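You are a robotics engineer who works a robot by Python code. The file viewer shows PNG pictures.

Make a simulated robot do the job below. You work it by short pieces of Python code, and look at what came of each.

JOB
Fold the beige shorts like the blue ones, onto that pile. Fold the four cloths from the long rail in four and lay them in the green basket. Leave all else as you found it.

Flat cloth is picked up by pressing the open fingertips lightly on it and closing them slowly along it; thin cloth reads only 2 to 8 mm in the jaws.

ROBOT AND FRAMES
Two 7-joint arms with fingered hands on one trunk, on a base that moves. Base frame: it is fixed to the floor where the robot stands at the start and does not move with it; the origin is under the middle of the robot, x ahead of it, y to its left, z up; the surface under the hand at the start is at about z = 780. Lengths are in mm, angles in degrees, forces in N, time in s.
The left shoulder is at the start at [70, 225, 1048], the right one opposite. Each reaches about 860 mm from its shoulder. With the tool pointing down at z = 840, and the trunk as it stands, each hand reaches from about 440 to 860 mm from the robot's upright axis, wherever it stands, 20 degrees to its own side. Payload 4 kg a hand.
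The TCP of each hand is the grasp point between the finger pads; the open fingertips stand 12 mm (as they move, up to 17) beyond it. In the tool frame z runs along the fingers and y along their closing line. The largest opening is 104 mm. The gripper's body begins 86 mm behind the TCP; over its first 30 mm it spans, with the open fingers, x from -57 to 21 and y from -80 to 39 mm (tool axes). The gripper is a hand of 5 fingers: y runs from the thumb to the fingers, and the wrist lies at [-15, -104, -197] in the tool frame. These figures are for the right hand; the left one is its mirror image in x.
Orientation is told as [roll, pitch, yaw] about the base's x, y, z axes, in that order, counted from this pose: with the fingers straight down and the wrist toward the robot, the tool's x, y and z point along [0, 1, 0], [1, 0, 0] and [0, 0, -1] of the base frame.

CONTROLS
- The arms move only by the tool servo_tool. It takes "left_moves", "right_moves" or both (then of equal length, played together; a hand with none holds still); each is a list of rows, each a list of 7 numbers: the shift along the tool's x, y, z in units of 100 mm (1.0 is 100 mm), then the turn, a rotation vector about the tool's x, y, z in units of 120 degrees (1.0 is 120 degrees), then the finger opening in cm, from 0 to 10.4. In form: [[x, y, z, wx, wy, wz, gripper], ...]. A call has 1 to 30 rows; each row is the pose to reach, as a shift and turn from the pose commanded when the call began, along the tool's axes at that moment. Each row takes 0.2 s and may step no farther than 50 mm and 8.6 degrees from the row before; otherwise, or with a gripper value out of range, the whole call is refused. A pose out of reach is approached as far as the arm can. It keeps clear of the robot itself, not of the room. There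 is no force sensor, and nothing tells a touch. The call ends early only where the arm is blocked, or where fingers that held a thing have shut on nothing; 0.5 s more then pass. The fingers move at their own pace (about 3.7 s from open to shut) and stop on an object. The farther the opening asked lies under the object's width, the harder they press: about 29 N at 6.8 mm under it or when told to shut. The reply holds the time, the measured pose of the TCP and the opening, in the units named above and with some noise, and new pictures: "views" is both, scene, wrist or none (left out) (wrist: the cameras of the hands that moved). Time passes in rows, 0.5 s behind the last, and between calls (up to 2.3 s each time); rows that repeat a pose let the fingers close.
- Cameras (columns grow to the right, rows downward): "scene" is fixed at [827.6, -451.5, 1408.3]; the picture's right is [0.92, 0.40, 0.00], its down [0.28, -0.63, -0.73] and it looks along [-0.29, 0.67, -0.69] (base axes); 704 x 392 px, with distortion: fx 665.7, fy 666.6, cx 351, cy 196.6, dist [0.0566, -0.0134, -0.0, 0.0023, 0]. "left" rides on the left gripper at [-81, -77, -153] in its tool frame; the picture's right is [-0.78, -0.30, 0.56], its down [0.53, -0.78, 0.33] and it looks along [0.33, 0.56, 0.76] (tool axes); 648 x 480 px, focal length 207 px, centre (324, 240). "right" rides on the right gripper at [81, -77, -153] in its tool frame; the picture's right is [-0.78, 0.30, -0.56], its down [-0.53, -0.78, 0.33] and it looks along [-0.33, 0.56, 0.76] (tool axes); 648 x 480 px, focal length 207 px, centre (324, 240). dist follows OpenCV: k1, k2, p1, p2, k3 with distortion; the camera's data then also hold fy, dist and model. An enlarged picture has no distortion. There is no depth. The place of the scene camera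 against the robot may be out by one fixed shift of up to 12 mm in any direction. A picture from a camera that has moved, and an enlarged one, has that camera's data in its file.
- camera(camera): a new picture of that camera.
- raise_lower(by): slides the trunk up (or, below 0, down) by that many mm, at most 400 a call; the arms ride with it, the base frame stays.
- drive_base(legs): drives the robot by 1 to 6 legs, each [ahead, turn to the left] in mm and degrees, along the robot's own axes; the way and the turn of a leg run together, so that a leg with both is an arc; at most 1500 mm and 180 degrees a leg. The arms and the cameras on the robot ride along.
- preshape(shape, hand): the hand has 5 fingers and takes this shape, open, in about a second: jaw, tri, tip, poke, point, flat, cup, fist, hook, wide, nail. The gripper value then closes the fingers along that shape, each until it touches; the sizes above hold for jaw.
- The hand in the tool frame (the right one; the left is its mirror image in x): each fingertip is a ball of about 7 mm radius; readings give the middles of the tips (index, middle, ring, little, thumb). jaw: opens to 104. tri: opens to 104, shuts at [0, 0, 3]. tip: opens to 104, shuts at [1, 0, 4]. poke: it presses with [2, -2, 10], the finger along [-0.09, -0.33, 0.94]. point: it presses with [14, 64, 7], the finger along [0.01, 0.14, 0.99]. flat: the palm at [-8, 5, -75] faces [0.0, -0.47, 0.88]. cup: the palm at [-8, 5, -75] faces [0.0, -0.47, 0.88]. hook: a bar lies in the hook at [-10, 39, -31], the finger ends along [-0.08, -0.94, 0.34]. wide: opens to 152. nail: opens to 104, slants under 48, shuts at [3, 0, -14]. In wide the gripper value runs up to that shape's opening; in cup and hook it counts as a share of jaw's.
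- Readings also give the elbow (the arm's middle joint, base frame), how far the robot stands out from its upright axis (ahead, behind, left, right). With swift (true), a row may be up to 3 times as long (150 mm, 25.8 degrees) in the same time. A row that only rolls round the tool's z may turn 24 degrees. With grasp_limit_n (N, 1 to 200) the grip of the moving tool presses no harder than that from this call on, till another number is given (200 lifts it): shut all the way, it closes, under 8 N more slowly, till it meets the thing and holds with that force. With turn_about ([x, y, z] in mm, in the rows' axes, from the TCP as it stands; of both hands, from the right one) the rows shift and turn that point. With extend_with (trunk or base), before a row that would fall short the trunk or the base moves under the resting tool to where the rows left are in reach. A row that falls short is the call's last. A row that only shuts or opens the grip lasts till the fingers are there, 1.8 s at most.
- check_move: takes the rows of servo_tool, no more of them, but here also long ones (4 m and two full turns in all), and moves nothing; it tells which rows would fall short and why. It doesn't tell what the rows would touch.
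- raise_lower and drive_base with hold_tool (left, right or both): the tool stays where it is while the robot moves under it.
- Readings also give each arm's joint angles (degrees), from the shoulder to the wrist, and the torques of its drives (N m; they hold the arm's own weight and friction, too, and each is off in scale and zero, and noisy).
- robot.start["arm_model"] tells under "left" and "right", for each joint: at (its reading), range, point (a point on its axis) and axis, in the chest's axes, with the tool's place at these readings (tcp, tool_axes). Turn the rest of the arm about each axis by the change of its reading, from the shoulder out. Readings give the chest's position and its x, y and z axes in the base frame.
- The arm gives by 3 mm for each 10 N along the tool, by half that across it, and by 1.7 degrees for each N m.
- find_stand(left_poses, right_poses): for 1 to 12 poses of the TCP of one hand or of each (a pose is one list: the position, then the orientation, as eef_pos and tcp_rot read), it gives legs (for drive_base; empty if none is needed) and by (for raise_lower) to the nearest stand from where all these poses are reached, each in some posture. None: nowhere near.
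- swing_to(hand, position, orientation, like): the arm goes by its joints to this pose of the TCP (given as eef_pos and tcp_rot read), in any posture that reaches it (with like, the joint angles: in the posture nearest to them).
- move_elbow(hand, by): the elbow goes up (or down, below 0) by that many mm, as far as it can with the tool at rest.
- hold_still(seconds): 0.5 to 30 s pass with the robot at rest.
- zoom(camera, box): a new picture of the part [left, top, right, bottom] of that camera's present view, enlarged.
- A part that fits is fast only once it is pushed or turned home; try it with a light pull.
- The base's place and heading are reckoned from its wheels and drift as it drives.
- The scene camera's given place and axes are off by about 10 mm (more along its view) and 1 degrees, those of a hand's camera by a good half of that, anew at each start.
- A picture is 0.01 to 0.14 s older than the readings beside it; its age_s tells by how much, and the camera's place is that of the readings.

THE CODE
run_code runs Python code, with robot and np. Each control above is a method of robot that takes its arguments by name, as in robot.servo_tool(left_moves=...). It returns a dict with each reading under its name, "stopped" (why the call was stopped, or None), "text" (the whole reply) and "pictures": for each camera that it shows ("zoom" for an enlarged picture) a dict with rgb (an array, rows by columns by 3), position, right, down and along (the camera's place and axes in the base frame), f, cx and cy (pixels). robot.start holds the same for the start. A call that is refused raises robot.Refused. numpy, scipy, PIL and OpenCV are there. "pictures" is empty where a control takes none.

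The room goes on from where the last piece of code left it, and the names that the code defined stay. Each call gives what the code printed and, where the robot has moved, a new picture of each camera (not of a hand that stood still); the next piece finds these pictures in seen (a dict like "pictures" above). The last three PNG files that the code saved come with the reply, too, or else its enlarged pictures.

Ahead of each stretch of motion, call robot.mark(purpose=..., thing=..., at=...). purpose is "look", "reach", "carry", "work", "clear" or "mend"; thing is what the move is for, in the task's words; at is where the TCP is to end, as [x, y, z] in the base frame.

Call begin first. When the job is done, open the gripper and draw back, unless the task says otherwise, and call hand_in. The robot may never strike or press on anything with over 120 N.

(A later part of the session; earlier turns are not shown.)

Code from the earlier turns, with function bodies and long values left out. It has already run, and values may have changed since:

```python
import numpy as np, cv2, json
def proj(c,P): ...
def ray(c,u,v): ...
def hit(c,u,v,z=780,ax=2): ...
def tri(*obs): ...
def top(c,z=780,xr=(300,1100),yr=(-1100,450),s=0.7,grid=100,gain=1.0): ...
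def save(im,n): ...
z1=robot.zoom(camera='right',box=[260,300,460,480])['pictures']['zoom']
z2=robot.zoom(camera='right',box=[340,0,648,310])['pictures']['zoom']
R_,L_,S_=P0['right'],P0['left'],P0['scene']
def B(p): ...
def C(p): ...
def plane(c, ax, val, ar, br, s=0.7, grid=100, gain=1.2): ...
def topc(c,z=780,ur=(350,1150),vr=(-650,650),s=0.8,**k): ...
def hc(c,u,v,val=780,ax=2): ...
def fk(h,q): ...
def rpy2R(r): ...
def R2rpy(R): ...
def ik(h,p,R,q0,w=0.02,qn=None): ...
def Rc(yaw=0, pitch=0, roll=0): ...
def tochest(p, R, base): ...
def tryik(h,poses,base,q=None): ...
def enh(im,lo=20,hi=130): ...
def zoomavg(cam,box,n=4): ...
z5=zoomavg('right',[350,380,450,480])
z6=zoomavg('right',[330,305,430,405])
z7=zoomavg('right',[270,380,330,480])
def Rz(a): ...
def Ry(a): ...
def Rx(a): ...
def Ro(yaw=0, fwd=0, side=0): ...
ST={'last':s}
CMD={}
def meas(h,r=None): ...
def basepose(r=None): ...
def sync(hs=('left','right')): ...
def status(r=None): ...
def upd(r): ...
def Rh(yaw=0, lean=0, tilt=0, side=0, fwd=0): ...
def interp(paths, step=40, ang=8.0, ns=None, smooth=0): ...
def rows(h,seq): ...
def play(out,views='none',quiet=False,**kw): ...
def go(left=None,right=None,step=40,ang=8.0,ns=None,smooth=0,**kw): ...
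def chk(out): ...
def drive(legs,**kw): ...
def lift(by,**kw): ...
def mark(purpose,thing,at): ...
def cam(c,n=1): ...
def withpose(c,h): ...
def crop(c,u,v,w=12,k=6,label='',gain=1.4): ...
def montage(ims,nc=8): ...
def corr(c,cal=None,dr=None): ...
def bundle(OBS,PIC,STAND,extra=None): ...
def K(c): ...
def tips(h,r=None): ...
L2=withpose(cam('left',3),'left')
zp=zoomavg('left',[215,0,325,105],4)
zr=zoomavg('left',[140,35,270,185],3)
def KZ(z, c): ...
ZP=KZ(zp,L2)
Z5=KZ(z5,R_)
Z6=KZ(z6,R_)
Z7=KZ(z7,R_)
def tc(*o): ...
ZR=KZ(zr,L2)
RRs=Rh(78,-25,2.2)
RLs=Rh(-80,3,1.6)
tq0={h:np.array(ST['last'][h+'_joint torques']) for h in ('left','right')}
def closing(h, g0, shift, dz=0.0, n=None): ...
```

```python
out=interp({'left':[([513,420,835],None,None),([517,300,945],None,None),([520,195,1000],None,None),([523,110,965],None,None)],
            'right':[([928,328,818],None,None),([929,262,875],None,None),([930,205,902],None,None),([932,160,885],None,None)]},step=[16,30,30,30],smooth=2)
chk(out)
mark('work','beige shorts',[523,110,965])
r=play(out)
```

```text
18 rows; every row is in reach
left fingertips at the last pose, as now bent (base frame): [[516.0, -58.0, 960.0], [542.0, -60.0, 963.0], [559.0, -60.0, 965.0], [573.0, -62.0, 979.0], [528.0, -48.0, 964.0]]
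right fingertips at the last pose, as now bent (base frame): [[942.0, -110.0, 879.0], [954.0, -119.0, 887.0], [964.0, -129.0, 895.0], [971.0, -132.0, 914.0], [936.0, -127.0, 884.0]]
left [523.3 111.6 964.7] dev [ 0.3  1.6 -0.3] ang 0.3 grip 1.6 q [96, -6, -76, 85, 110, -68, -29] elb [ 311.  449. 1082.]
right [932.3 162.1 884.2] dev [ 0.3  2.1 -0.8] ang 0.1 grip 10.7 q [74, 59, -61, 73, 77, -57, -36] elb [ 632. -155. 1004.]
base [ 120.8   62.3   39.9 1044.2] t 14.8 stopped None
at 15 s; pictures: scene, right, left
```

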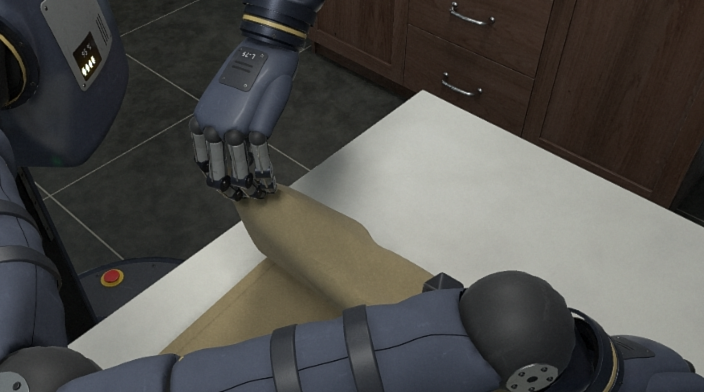

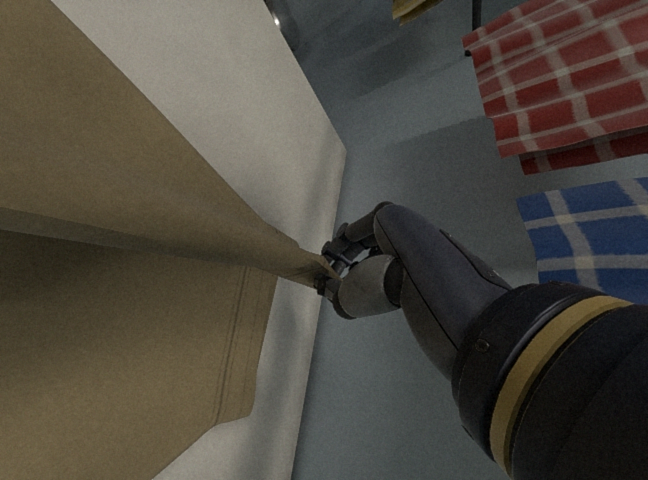

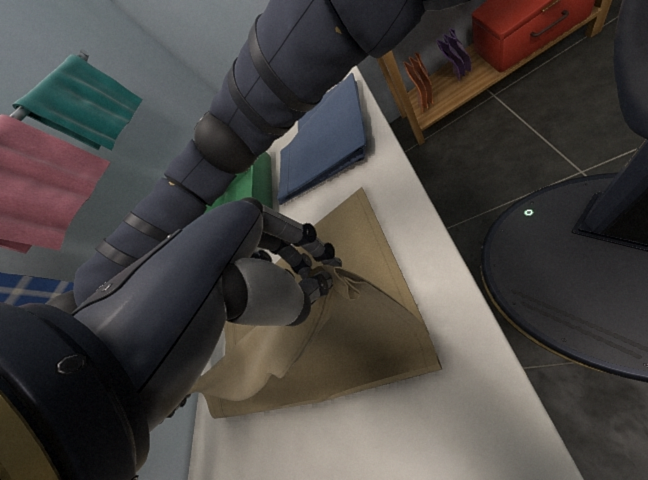

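```python
r=drive([[0,-22]],hold_tool='both')
R3=withpose(cam('right',2),'right'); L3=withpose(cam('left',2),'left')
save(topc(K(R3),785,(420,1100),(-350,450),1.0,grid=50,gain=1.5),'a')
save(topc(K(L3),785,(420,1100),(-550,450),1.0,grid=50,gain=1.3),'b')
```

```text
left [522.8 115.  964.3] dev [-0.2  5.  -0.7] ang 0.5 grip 1.6 q [95, 21, -76, 106, 105, -65, -13] elb [ 378.  496. 1082.]
right [931.6 170.1 884. ] dev [-0.4 10.1 -1. ] ang 0.5 grip 10.6 q [83, 17, -63, 39, 78, -56, -52] elb [ 586.  -96. 1019.]
base [ 120.2   66.4   18.7 1048.2] t 19.5 stopped None
at 20 s; pictures: scene, right, left, a.png, b.png
```

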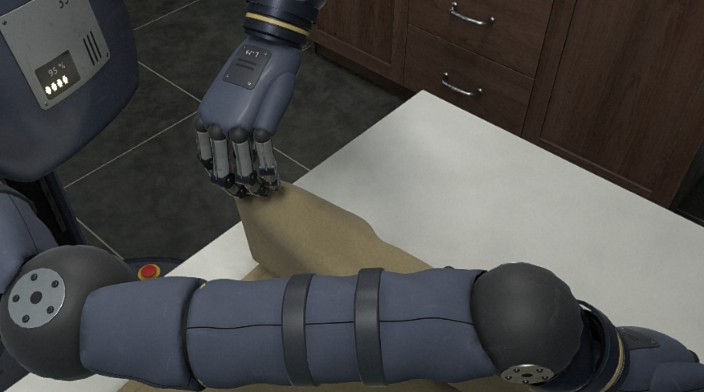

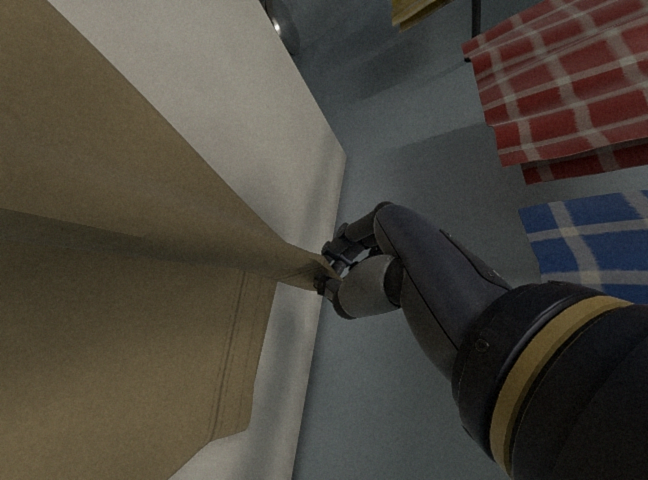

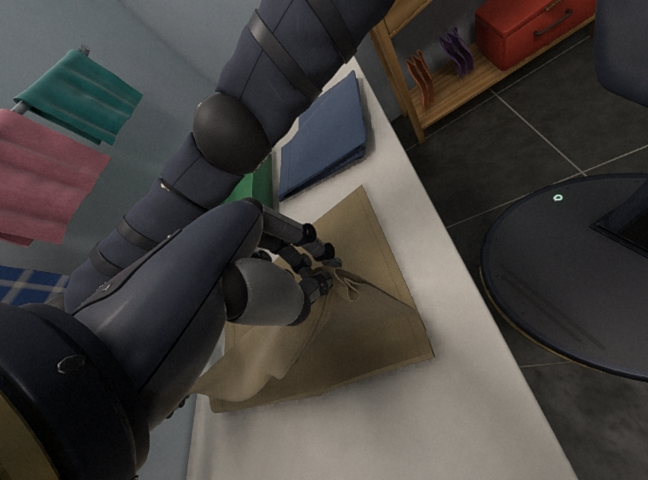

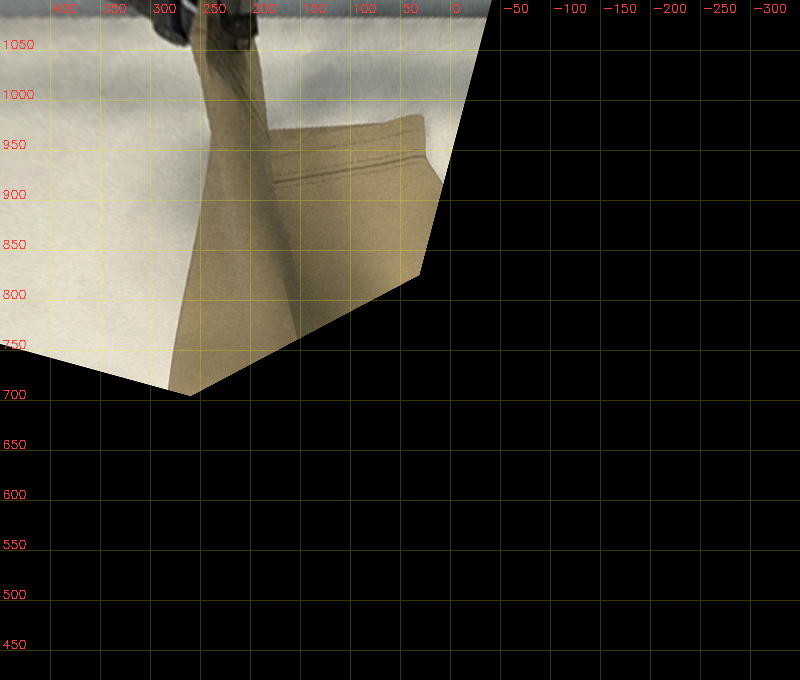

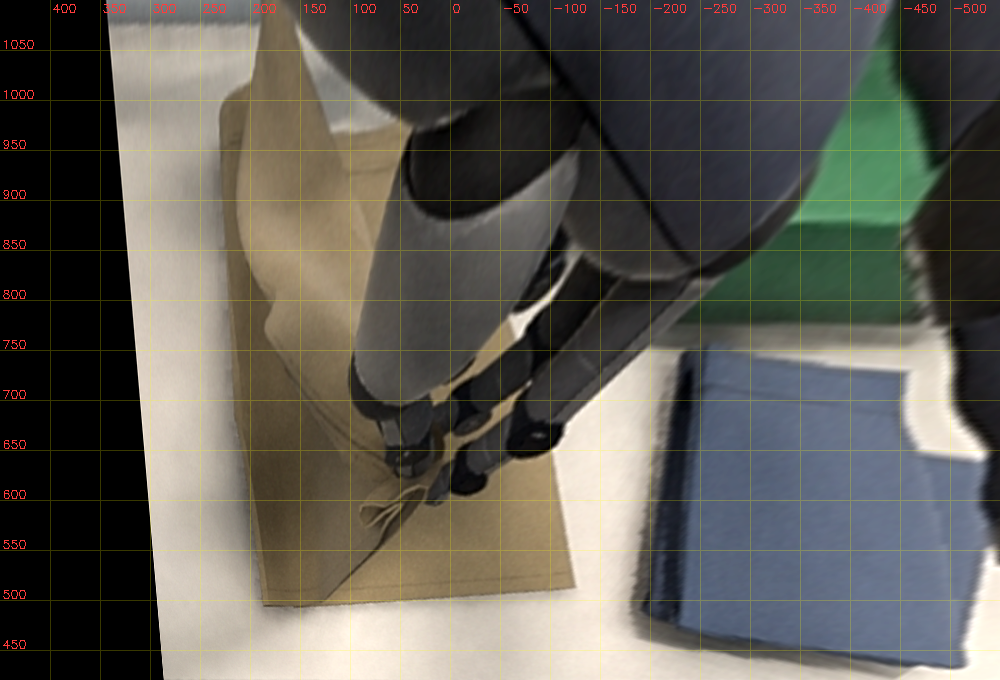

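```python
sync()
RLe=Rh(-84,3,0,side=15); RRe=Rh(82,-25,2,side=12)
out=interp({'left':[([530,15,875],Rh(-82,3,0,side=8),0),([535,-42,822],RLe,0),([536,-56,807],None,0)],
            'right':[([938,122,845],Rh(80,-25,2,side=6),0),([942,96,817],RRe,0),([943,88,808],None,0)]},step=[28,22,12],smooth=1)
chk(out)
```

```text
11 rows; every row is in reach
left fingertips at the last pose, as now bent (base frame): [[479.0, -218.0, 800.0], [503.0, -223.0, 803.0], [521.0, -223.0, 807.0], [534.0, -230.0, 821.0], [491.0, -213.0, 807.0]]
right fingertips at the last pose, as now bent (base frame): [[930.0, -182.0, 807.0], [941.0, -192.0, 813.0], [952.0, -202.0, 820.0], [958.0, -209.0, 839.0], [924.0, -200.0, 807.0]]
at 20 s; pictures: scene
```

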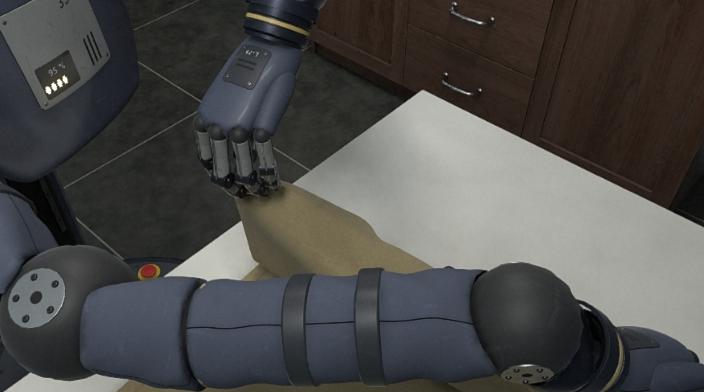

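```python
mark('work','beige shorts',[536,-56,807])
r=play(out)
R4=withpose(cam('right',2),'right'); L4=withpose(cam('left',2),'left')
za=robot.zoom(camera='right',box=[220,170,400,400]); zb=robot.zoom(camera='left',box=[250,170,450,370])
```

```text
left [536.  -56.3 807.8] dev [-0.  -0.3  0.8] ang 0.2 grip 1.6 q [87, -17, -92, 79, 86, -66, -8] elb [ 443.  292. 1037.]
right [943.7  87.8 809.5] dev [ 0.7 -0.2  1.5] ang 0.4 grip 9.8 q [69, 28, -51, 42, 93, -50, -74] elb [ 571. -166.  955.]
base [ 120.2   66.4   18.7 1052.6] t 22.3 stopped None
at 23 s; pictures: scene, right, left, 081_zoom.png, 082_zoom.png
```

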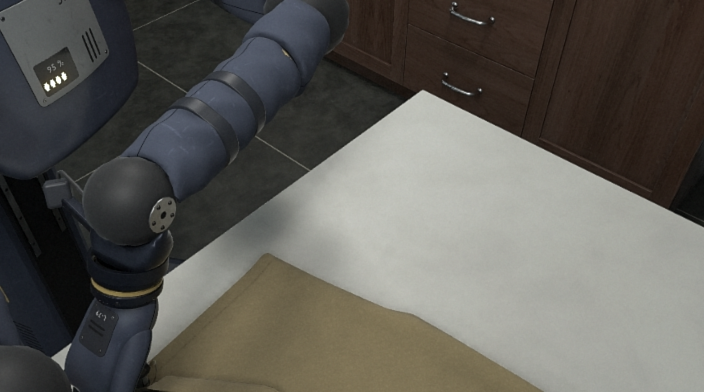

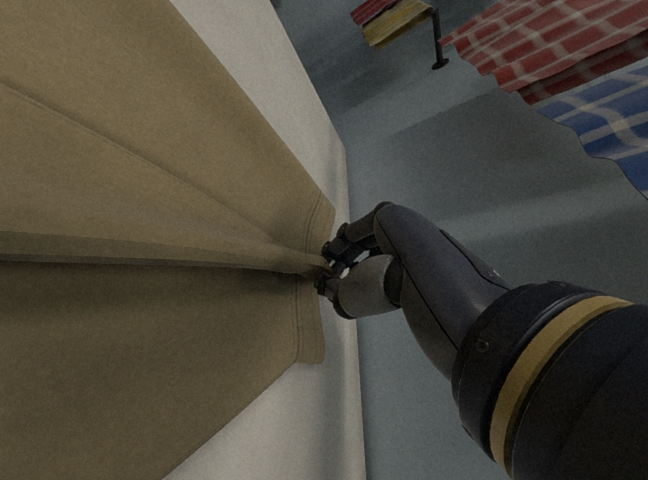

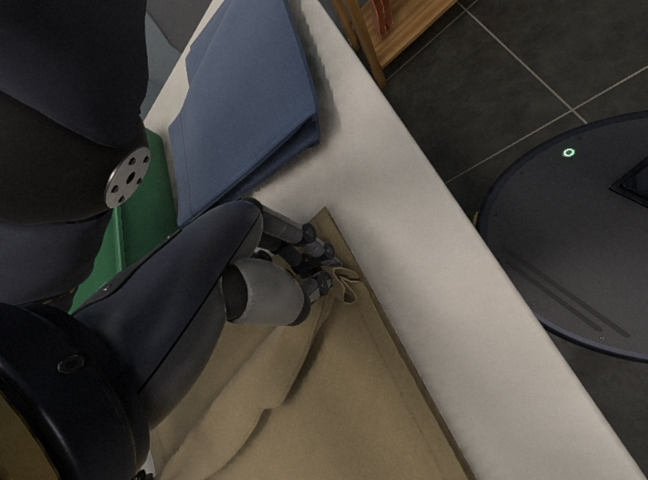

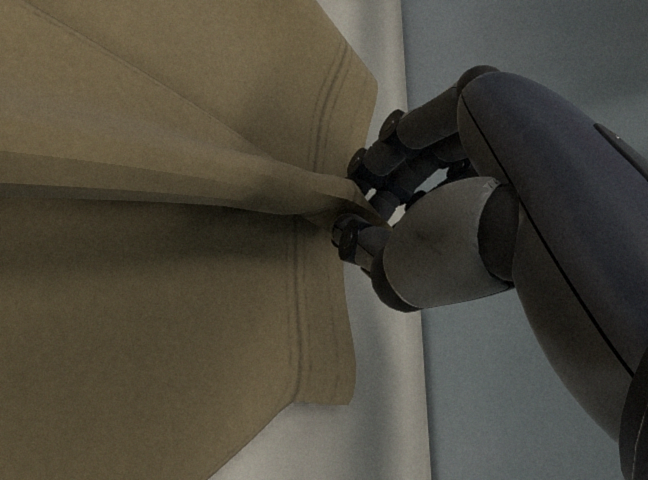

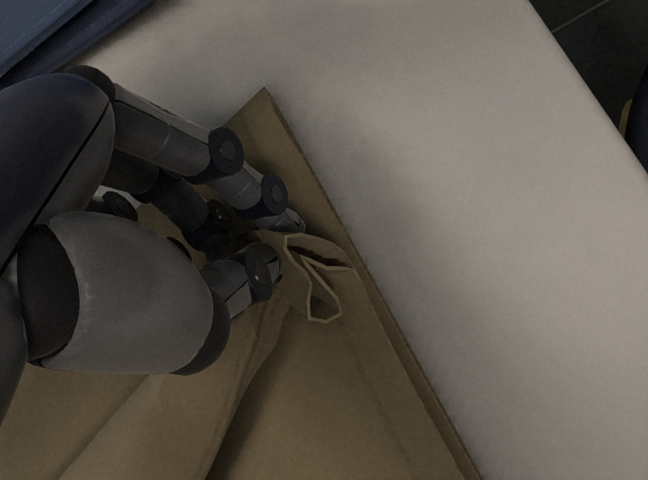

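```python
save(topc(K(L4),795,(440,1000),(-300,260),1.5,grid=50,gain=1.5),'a')
save(topc(K(R4),795,(700,1050),(-150,300),2.0,grid=50,gain=1.5),'b')
save(topc(K(withpose(cam('scene',2),None)),790,(440,1000),(-200,360),1.5,grid=50),'c')
```

```text
at 24 s; pictures: a.png, b.png, c.png
```

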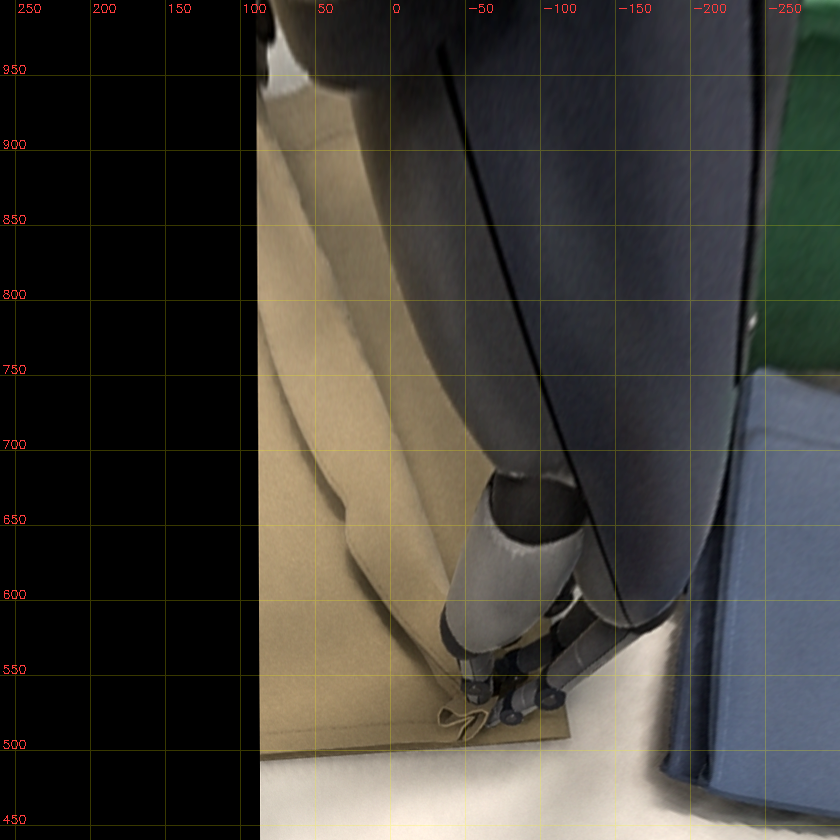

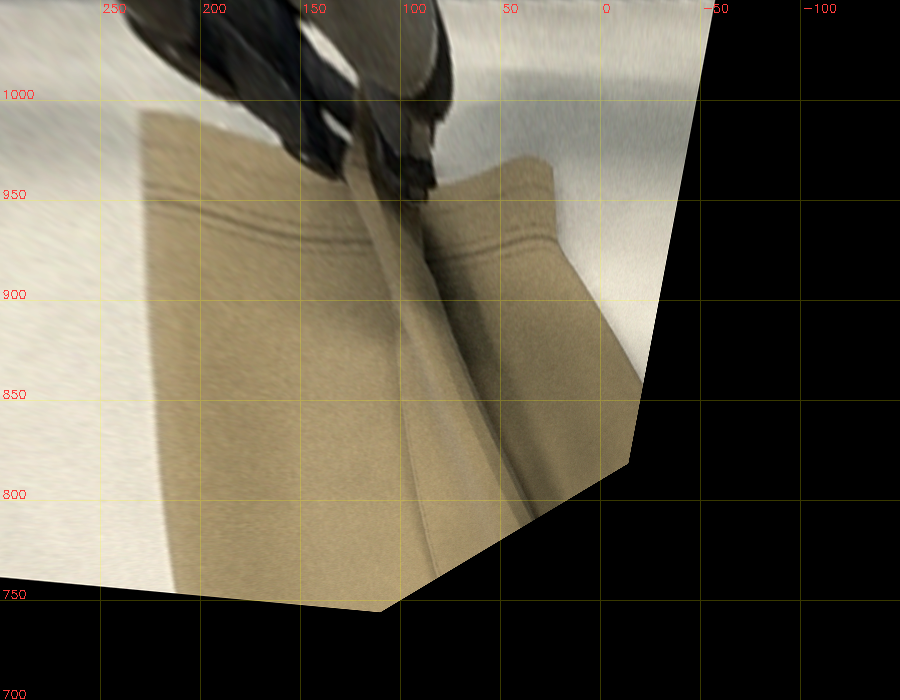

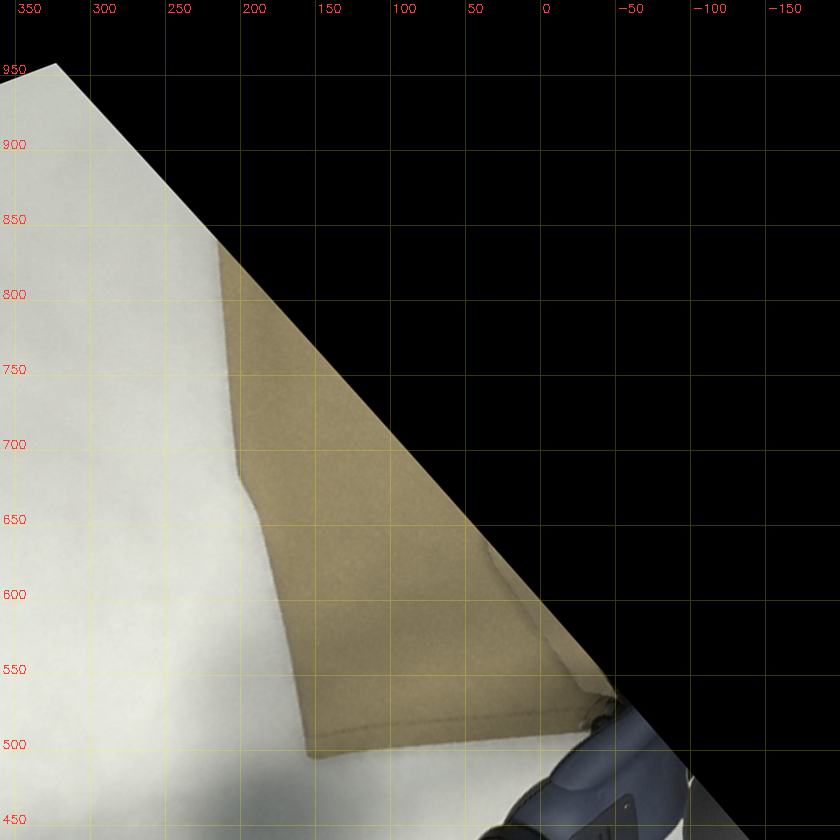

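```python
mark('clear','beige shorts',[540,-130,850])
RLo=Rh(-84,3,1.6,side=2); RRo=Rh(82,-25,2,side=3)
r=go(left=[([537,-70,809],RLo,32),([539,-122,807],None,None),([540,-130,850],None,None)],
     right=[([943,74,809],RRo,36),([946,20,807],None,None),([940,12,850],None,None)],step=[30,12,25],ns=[6,1,1])
```

```text
left [ 539.3 -129.6  850.4] dev [-0.7  0.4  0.4] ang 0.1 grip 31.4 q [85, -21, -86, 75, 86, -58, -9] elb [ 442.  269. 1027.]
right [939.9  11.3 849.8] dev [-0.1 -0.7 -0.2] ang 0.4 grip 35.8 q [73, 36, -53, 49, 88, -59, -70] elb [ 568. -211.  981.]
base [ 120.2   66.4   18.7 1051.9] t 27.0 stopped None
at 27 s; pictures: scene, right, left
```

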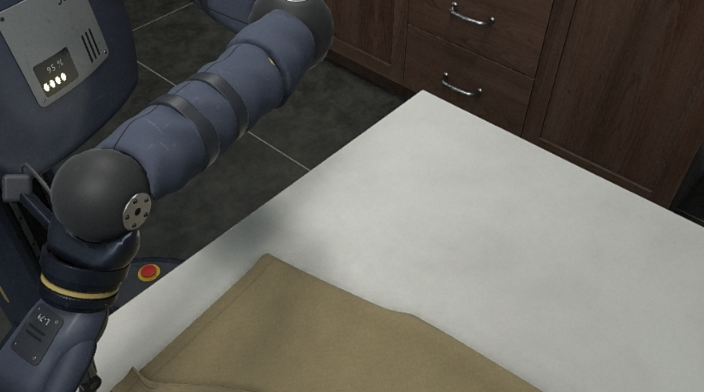

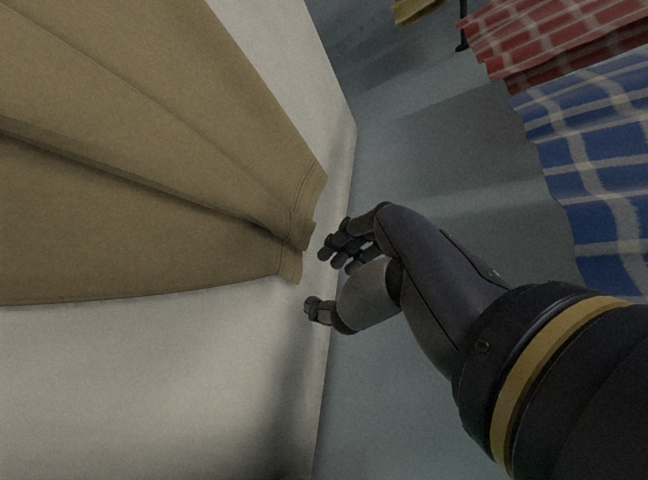

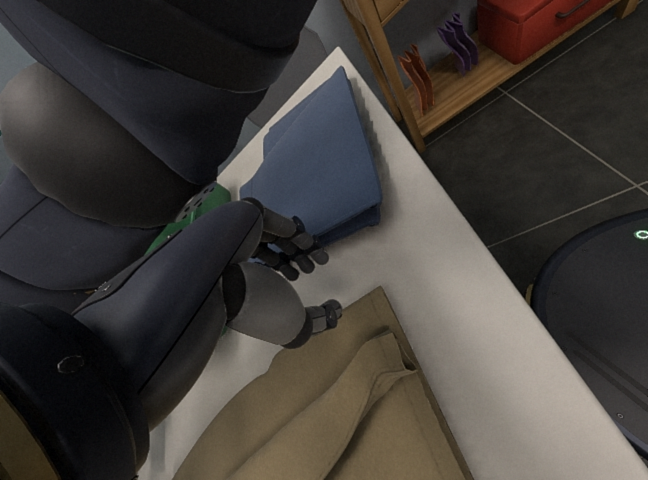

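```python
R5=withpose(cam('right',3),'right'); L5=withpose(cam('left',3),'left')
save(topc(K(L5),795,(440,900),(-200,160),2.0,grid=50,gain=1.7),'a')
save(topc(K(R5),795,(680,1020),(-150,260),2.0,grid=50,gain=1.7),'b')
zb=zoomavg('left',[300,280,460,440],3); save(enh(zb['rgb'],0,130),'c')
```

```text
at 27 s; pictures: a.png, b.png, c.png
```

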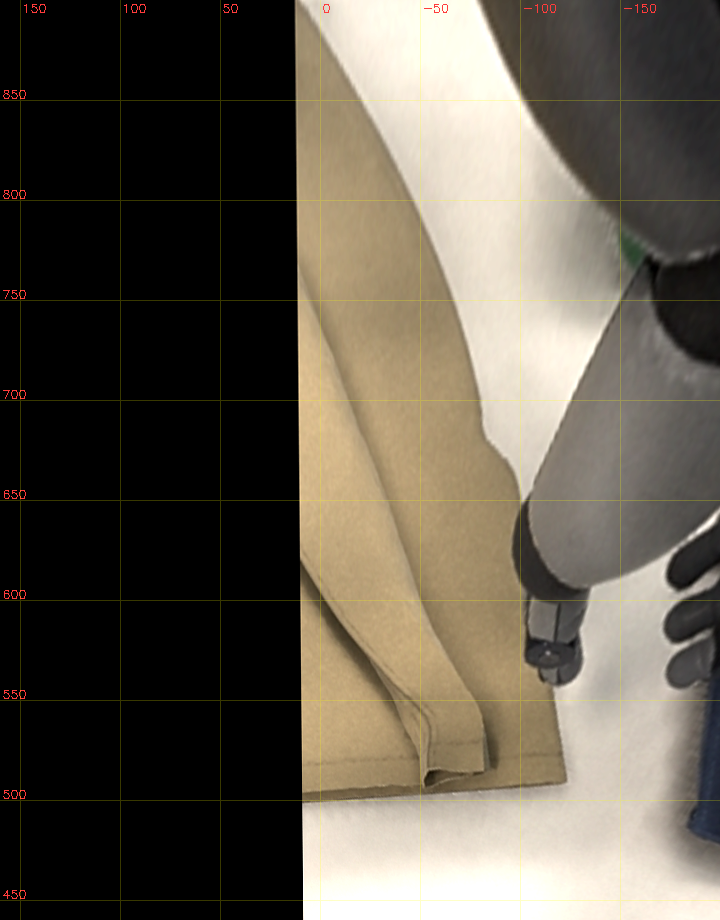

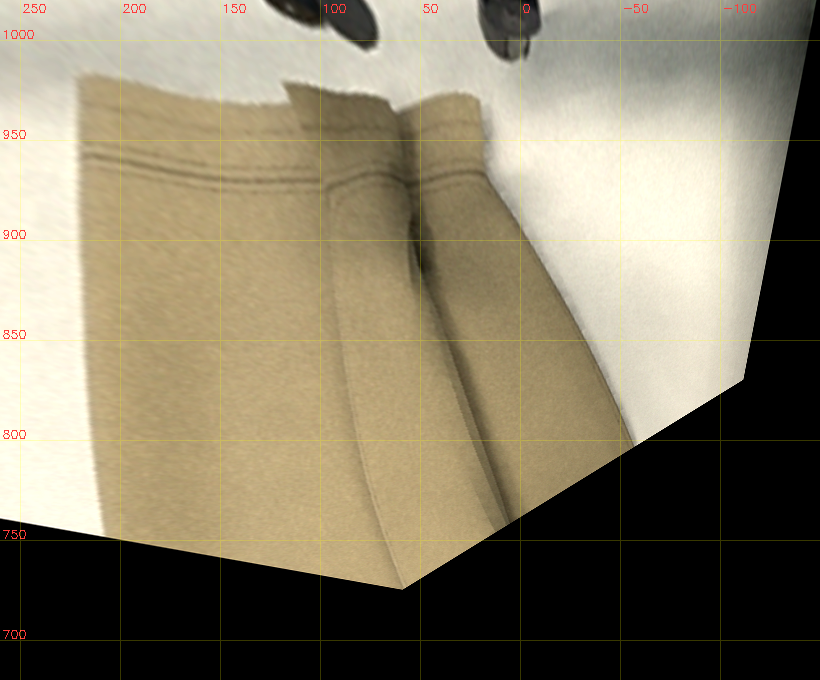

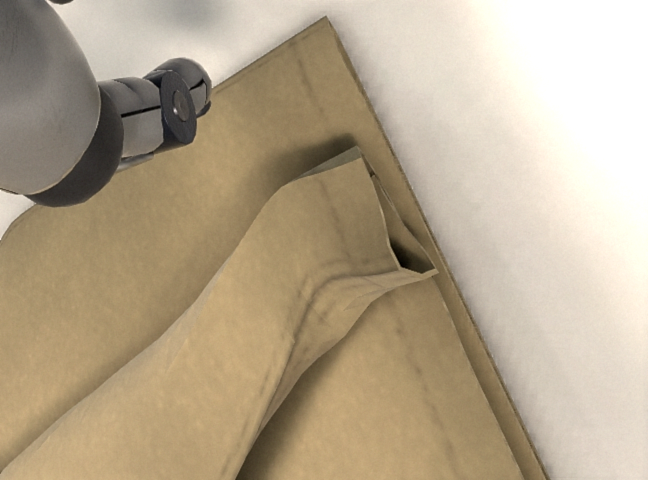

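```python
Z2=KZ(z2,R_)
P,e=tc((ZR,176,403),(Z2,273,296)); print('rim far-left',P,e)
zr_=P[2]
print([hc(ZR,*p,zr_).tolist() for p in [(352,46),(326,185),(312,218),(176,403),(230,230)]])
def attip(P,R,off): return np.array(P,float)-R@np.array(off,float)
RS=Rh(88,-2,-20); FT=[-3,42,4]
ps=[attip(p,RS,FT) for p in [(700,72,850),(695,70,798.5),(700,-95,798.5),(700,-100,840)]]
print(ps)
tryik('right',[(p,RS) for p in ps],basepose(),np.array(ST['last']['right_joint angles']))
outA=interp({'left':[([540,-20,890],Rh(-70,3),45),([570,200,900],Rh(-40,3),50),([600,290,900],Rh(-15,3),50)],
            'right':[([900,20,870],Rh(84,-22,0),50),([760,35,875],Rh(87,-8,-14),70),(ps[0],RS,70)]},step=40,smooth=2)
chk(outA)
```

```text
rim far-left [1057.0, -143.0, 862.0] [0.9, 0.9]
[[770.0, -483.0, 862.0], [761.7, -167.8, 862.0], [778.1, -135.7, 862.0], [1055.2, -141.7, 862.0], [1065.0, -490.9, 862.0]]
[array([695.5,  34. , 868. ]), array([690.5,  32. , 816.5]), array([ 695.5, -133. ,  816.5]), array([ 695.5, -138. ,  858. ])]
right [696.  34. 868.] err 0 0 q [ 77.  45. -64.  95.  87. -90. -24.] elb [ 557. -258. 1004.] wr [ 703.    3. 1089.]
right [691.  32. 817.] err 0 0 q [ 71.  47. -66.  96.  83. -85. -24.] elb [ 549. -266.  983.] wr [ 698.    1. 1038.]
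right [ 696. -133.  817.] err 0 0 q [ 67.  70. -63.  99.  93. -82. -43.] elb [ 474. -372. 1008.] wr [ 703. -164. 1038.]
right [ 696. -138.  858.] err 0 0 q [ 71.  70. -61.  99.  95. -88. -43.] elb [ 475. -372. 1018.] wr [ 703. -169. 1079.]
13 rows; every row is in reach
left fingertips at the last pose, as now bent (base frame): [[675.0, 80.0, 896.0], [684.0, 95.0, 897.0], [693.0, 109.0, 901.0], [703.0, 120.0, 915.0], [639.0, 111.0, 897.0]]
right fingertips at the last pose, as now bent (base frame): [[675.0, -153.0, 856.0], [691.0, -158.0, 856.0], [707.0, -161.0, 860.0], [723.0, -160.0, 871.0], [665.0, -199.0, 874.0]]
at 27 s; pictures: scene
```

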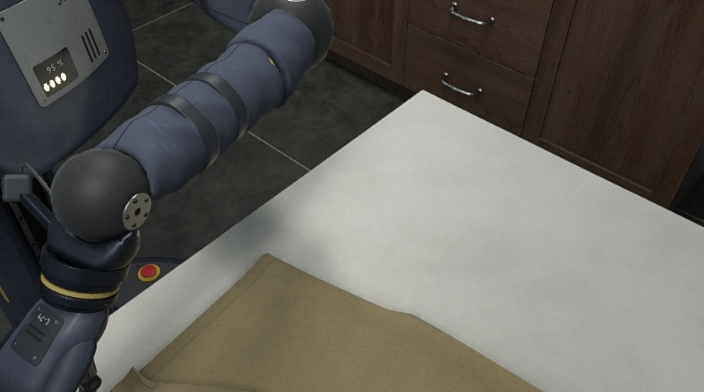

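```python
mark('mend','beige shorts',ps[1])
outA=interp({'left':[([540,-20,890],Rh(-70,3),45),([570,200,900],Rh(-40,3),50),([600,290,900],Rh(-15,3),50),None],
            'right':[([900,20,870],Rh(84,-22,0),50),([760,35,875],Rh(87,-8,-14),70),(ps[0],RS,70),(ps[1]+[0,0,4],RS,70)]},step=[40,40,40,16],smooth=2)
r=play(outA)
print(tips('right').round(1).tolist())
L6=withpose(cam('left',2),'left'); save(topc(K(L6),795,(440,1020),(-200,260),1.5,grid=50,gain=1.5),'a')
za=zoomavg('right',[230,190,400,380],2); save(enh(za['rgb'],0,130),'b')
```

```text
left [599.8 290.5 899.9] dev [-0.2  0.5 -0.1] ang 0.1 grip 49.1 q [96, 38, -89, 112, 69, -67, 45] elb [ 309.  566. 1083.]
right [690.   32.4 820.6] dev [-0.6  0.4  0.1] ang 0.3 grip 69.1 q [71, 46, -66, 96, 83, -85, -24] elb [ 548. -265.  984.]
base [ 120.2   66.4   18.7 1054.5] t 30.6 stopped None
[[686.2, 71.4, 802.1], [702.4, 70.4, 803.1], [719.8, 72.5, 807.1], [733.1, 73.6, 819.4], [688.6, -8.4, 832.3]]
at 31 s; pictures: scene, right, left, a.png, b.png
```

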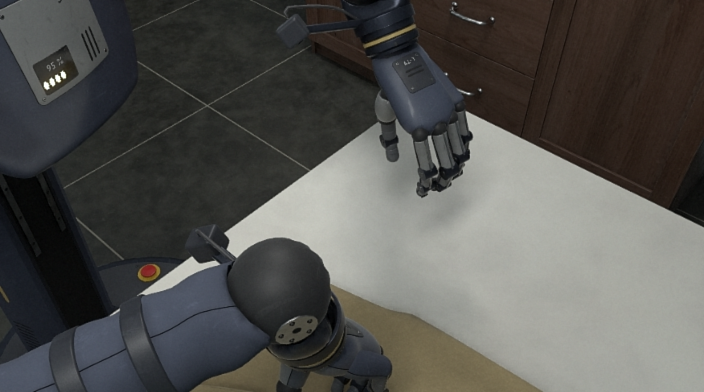

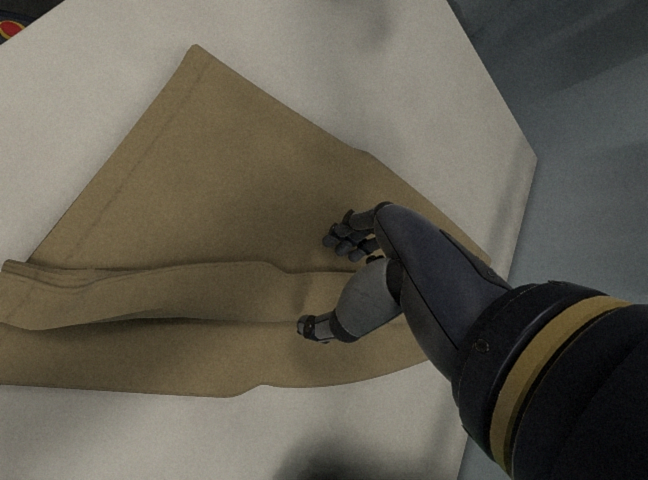

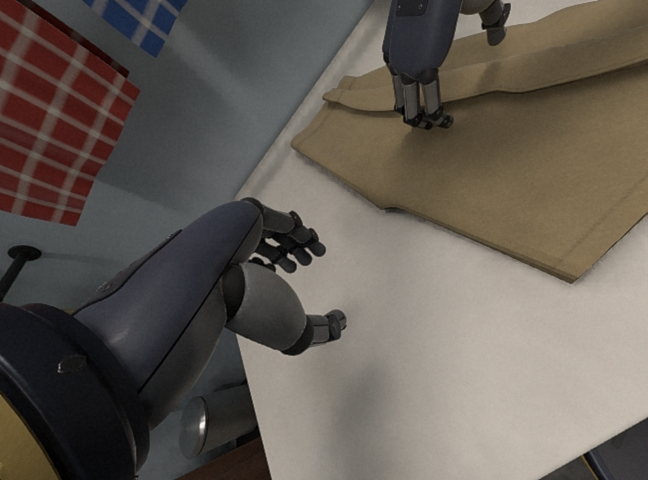

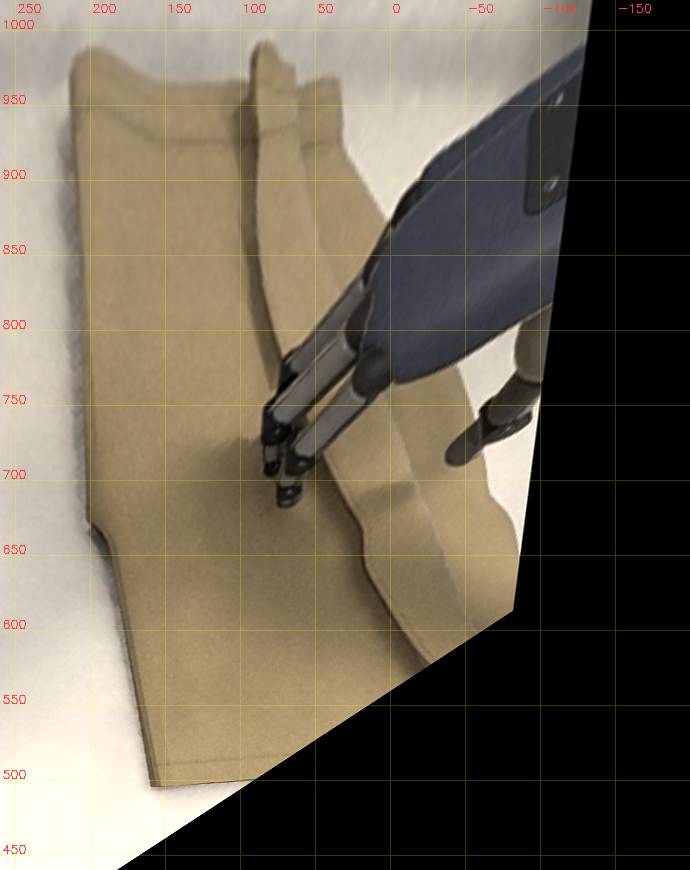

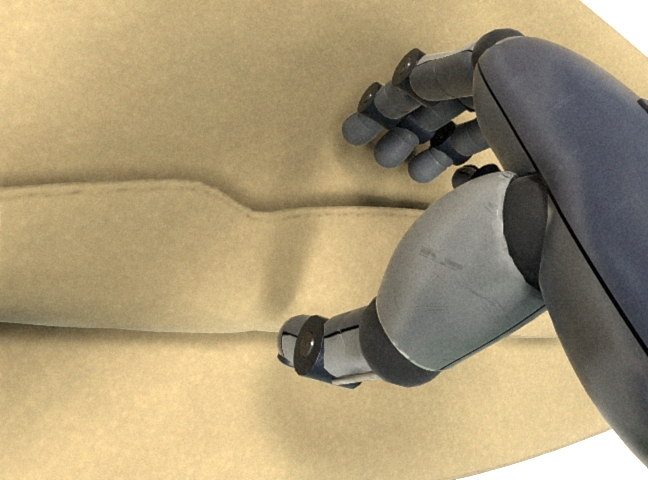

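```python
R6=withpose(cam('right',2),'right'); ZA=KZ(za,R6)
zl=zoomavg('left',[430,50,560,140],2); save(enh(zl['rgb'],0,160),'a')
print(tc((ZA,255,212),(K(L6),497,90)),tc((ZA,205,181),(K(L6),520,92)))
print('hem inner',tc((K(R6),195,44),(K(L6),573,279)))
```

```text
([664.0, 22.0, 799.0], [0.9, 0.9]) ([641.0, 23.0, 802.0], [1.7, 1.7])
hem inner ([496.0, 154.0, 789.0], [1.1, 1.1])
at 31 s; pictures: a.png
```

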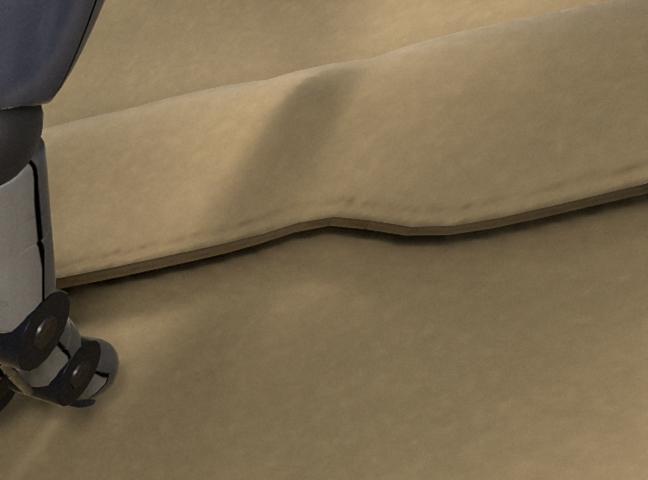

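```python
p=CMD['right'][0].copy()
mark('mend','beige shorts',[696,-135,845])
r=go(right=[(p+[0,-6,-4.5],None,None),([693,-60,816],None,None),([696,-130,816],None,None),([696,-138,850],None,None)],step=[6,14,18,20])
L7=withpose(cam('left',2),'left'); R7=withpose(cam('right',2),'right'); save(topc(K(R7),792,(440,1020),(-200,260),1.5,grid=50,gain=1.5),'a')
```

```text
left [599.6 290.2 900.2] dev [-0.4  0.2  0.2] ang 0.1 grip 49.1 q [97, 38, -90, 112, 69, -66, 45] elb [ 309.  566. 1086.]
right [ 695.2 -138.2  850.4] dev [-0.8 -0.2  0.4] ang 0.3 grip 69.2 q [69, 70, -60, 99, 94, -87, -43] elb [ 473. -373. 1014.]
base [ 120.2   66.4   18.7 1052.3] t 34.0 stopped None
at 34 s; pictures: scene, right, a.png
```

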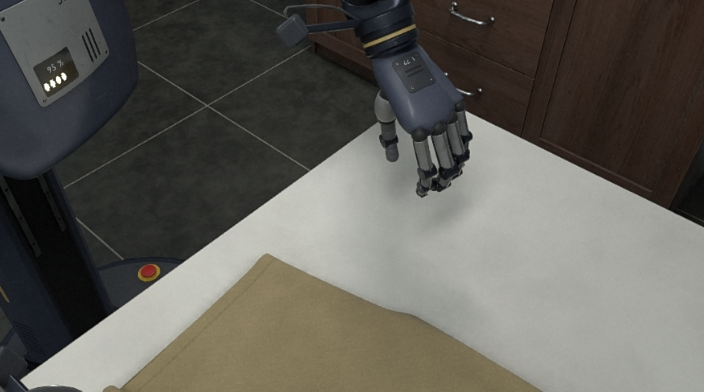

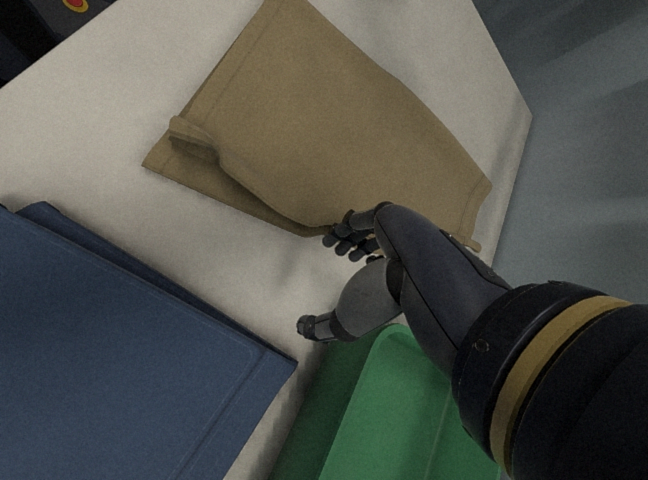

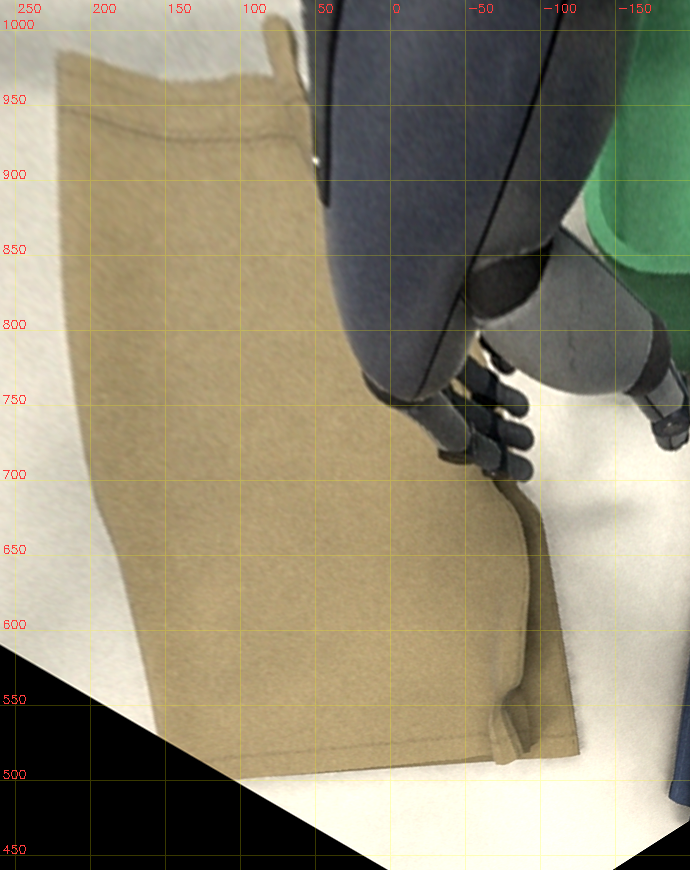

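```python
za=zoomavg('right',[130,100,260,210],2); save(enh(za['rgb'],0,160),'a')
zl=zoomavg('left',[280,40,420,170],2); save(enh(zl['rgb'],0,160),'b')
save(L7['rgb'],'c')
```

```text
at 34 s; pictures: a.png, b.png, c.png
```

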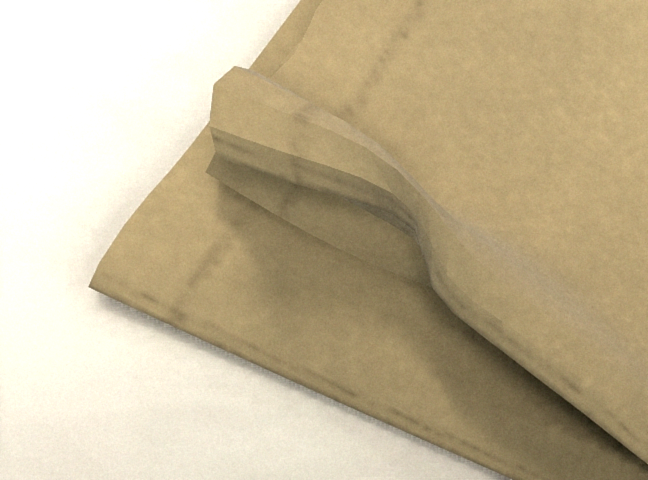

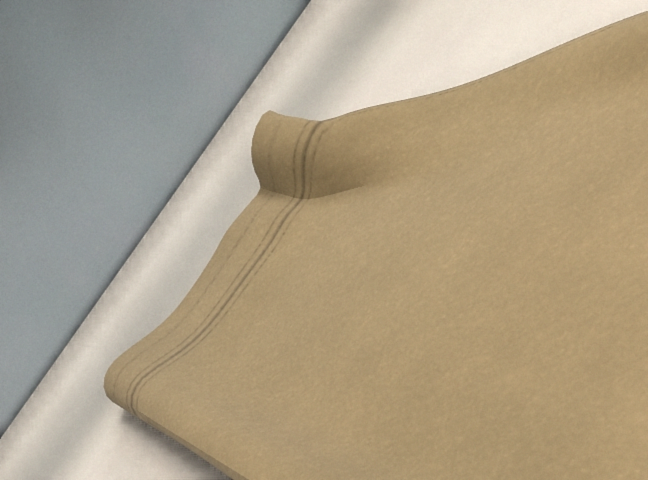

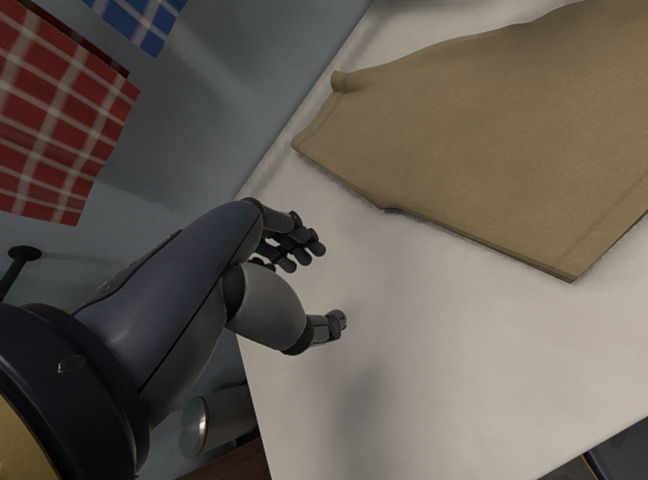

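```python
FT=[0,41.5,3.5]
RS1=Rh(88,-2,-20); RS2=Rh(80,-24,-14)
a=[attip(p,RS1,FT) for p in [(600,-55,850),(530,-38,825),(522,-45,798),(526,-100,798),(528,-132,797),(540,-138,835)]]
FT2=[5.8,41.5,3.2]
b=[attip(p,RS2,FT2) for p in [(760,10,865),(925,100,840),(943,94,798),(946,40,798),(947,5,797),(935,0,840)]]
out=interp({'right':[(p,RS1,70) for p in a]+[(p,RS2,70) for p in b]},step=[35,30,14,16,16,25,45,40,16,16,16,25])
chk(out)
tryik('right',[(p,RS2) for p in b],basepose(),np.array(ST['last']['right_joint angles']));
```

```text
42 rows; every row is in reach
right fingertips at the last pose, as now bent (base frame): [[892.0, -279.0, 840.0], [907.0, -285.0, 846.0], [921.0, -288.0, 856.0], [929.0, -290.0, 873.0], [860.0, -355.0, 864.0]]
right [757. -29. 880.] err 0 0 q [ 72.  58. -60. 104.  74. -76. -30.] elb [ 518. -323. 1003.] wr [ 682.  -73. 1086.]
right [922.  61. 855.] err 0 0 q [ 81.  25. -64.  46.  72. -69. -56.] elb [ 586. -145. 1014.] wr [ 847.   17. 1061.]
right [940.  55. 813.] err 0 0 q [ 79.  21. -63.  35.  73. -64. -63.] elb [ 585. -123. 1003.] wr [ 865.   11. 1019.]
right [943.   1. 813.] err 0 0 q [ 78.  28. -62.  40.  75. -65. -66.] elb [ 582. -163.  998.] wr [ 868.  -43. 1019.]
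right [944. -34. 812.] err 0 0 q [ 77.  32. -61.  41.  76. -66. -69.] elb [ 578. -186.  996.] wr [ 869.  -78. 1018.]
right [932. -39. 855.] err 0 0 q [ 79.  36. -61.  49.  76. -70. -64.] elb [ 576. -206. 1010.] wr [ 857.  -83. 1061.]
at 34 s; pictures: scene
```

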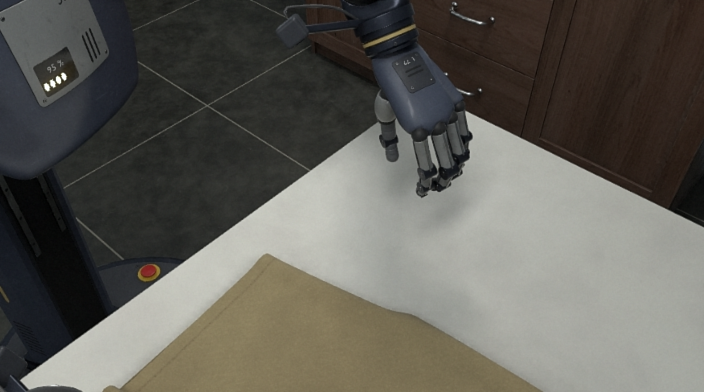

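```python
mark('mend','beige shorts',b[-1])
r=play(out)
L8=withpose(cam('left',2),'left'); R8=withpose(cam('right',2),'right'); save(L8['rgb'],'c')
save(topc(K(R8),792,(440,1020),(-200,260),1.5,grid=50,gain=1.5),'a')
```

```text
left [599.7 290.  900.1] dev [-0.3  0.   0.1] ang 0.1 grip 49.1 q [97, 38, -90, 112, 69, -66, 45] elb [ 309.  566. 1086.]
right [931.7 -39.7 855.9] dev [-0.5 -0.6  0.7] ang 0.2 grip 69.2 q [79, 36, -60, 49, 75, -70, -64] elb [ 575. -206. 1010.]
base [ 120.2   66.4   18.7 1052.1] t 43.5 stopped None
at 44 s; pictures: scene, right, c.png, a.png
```

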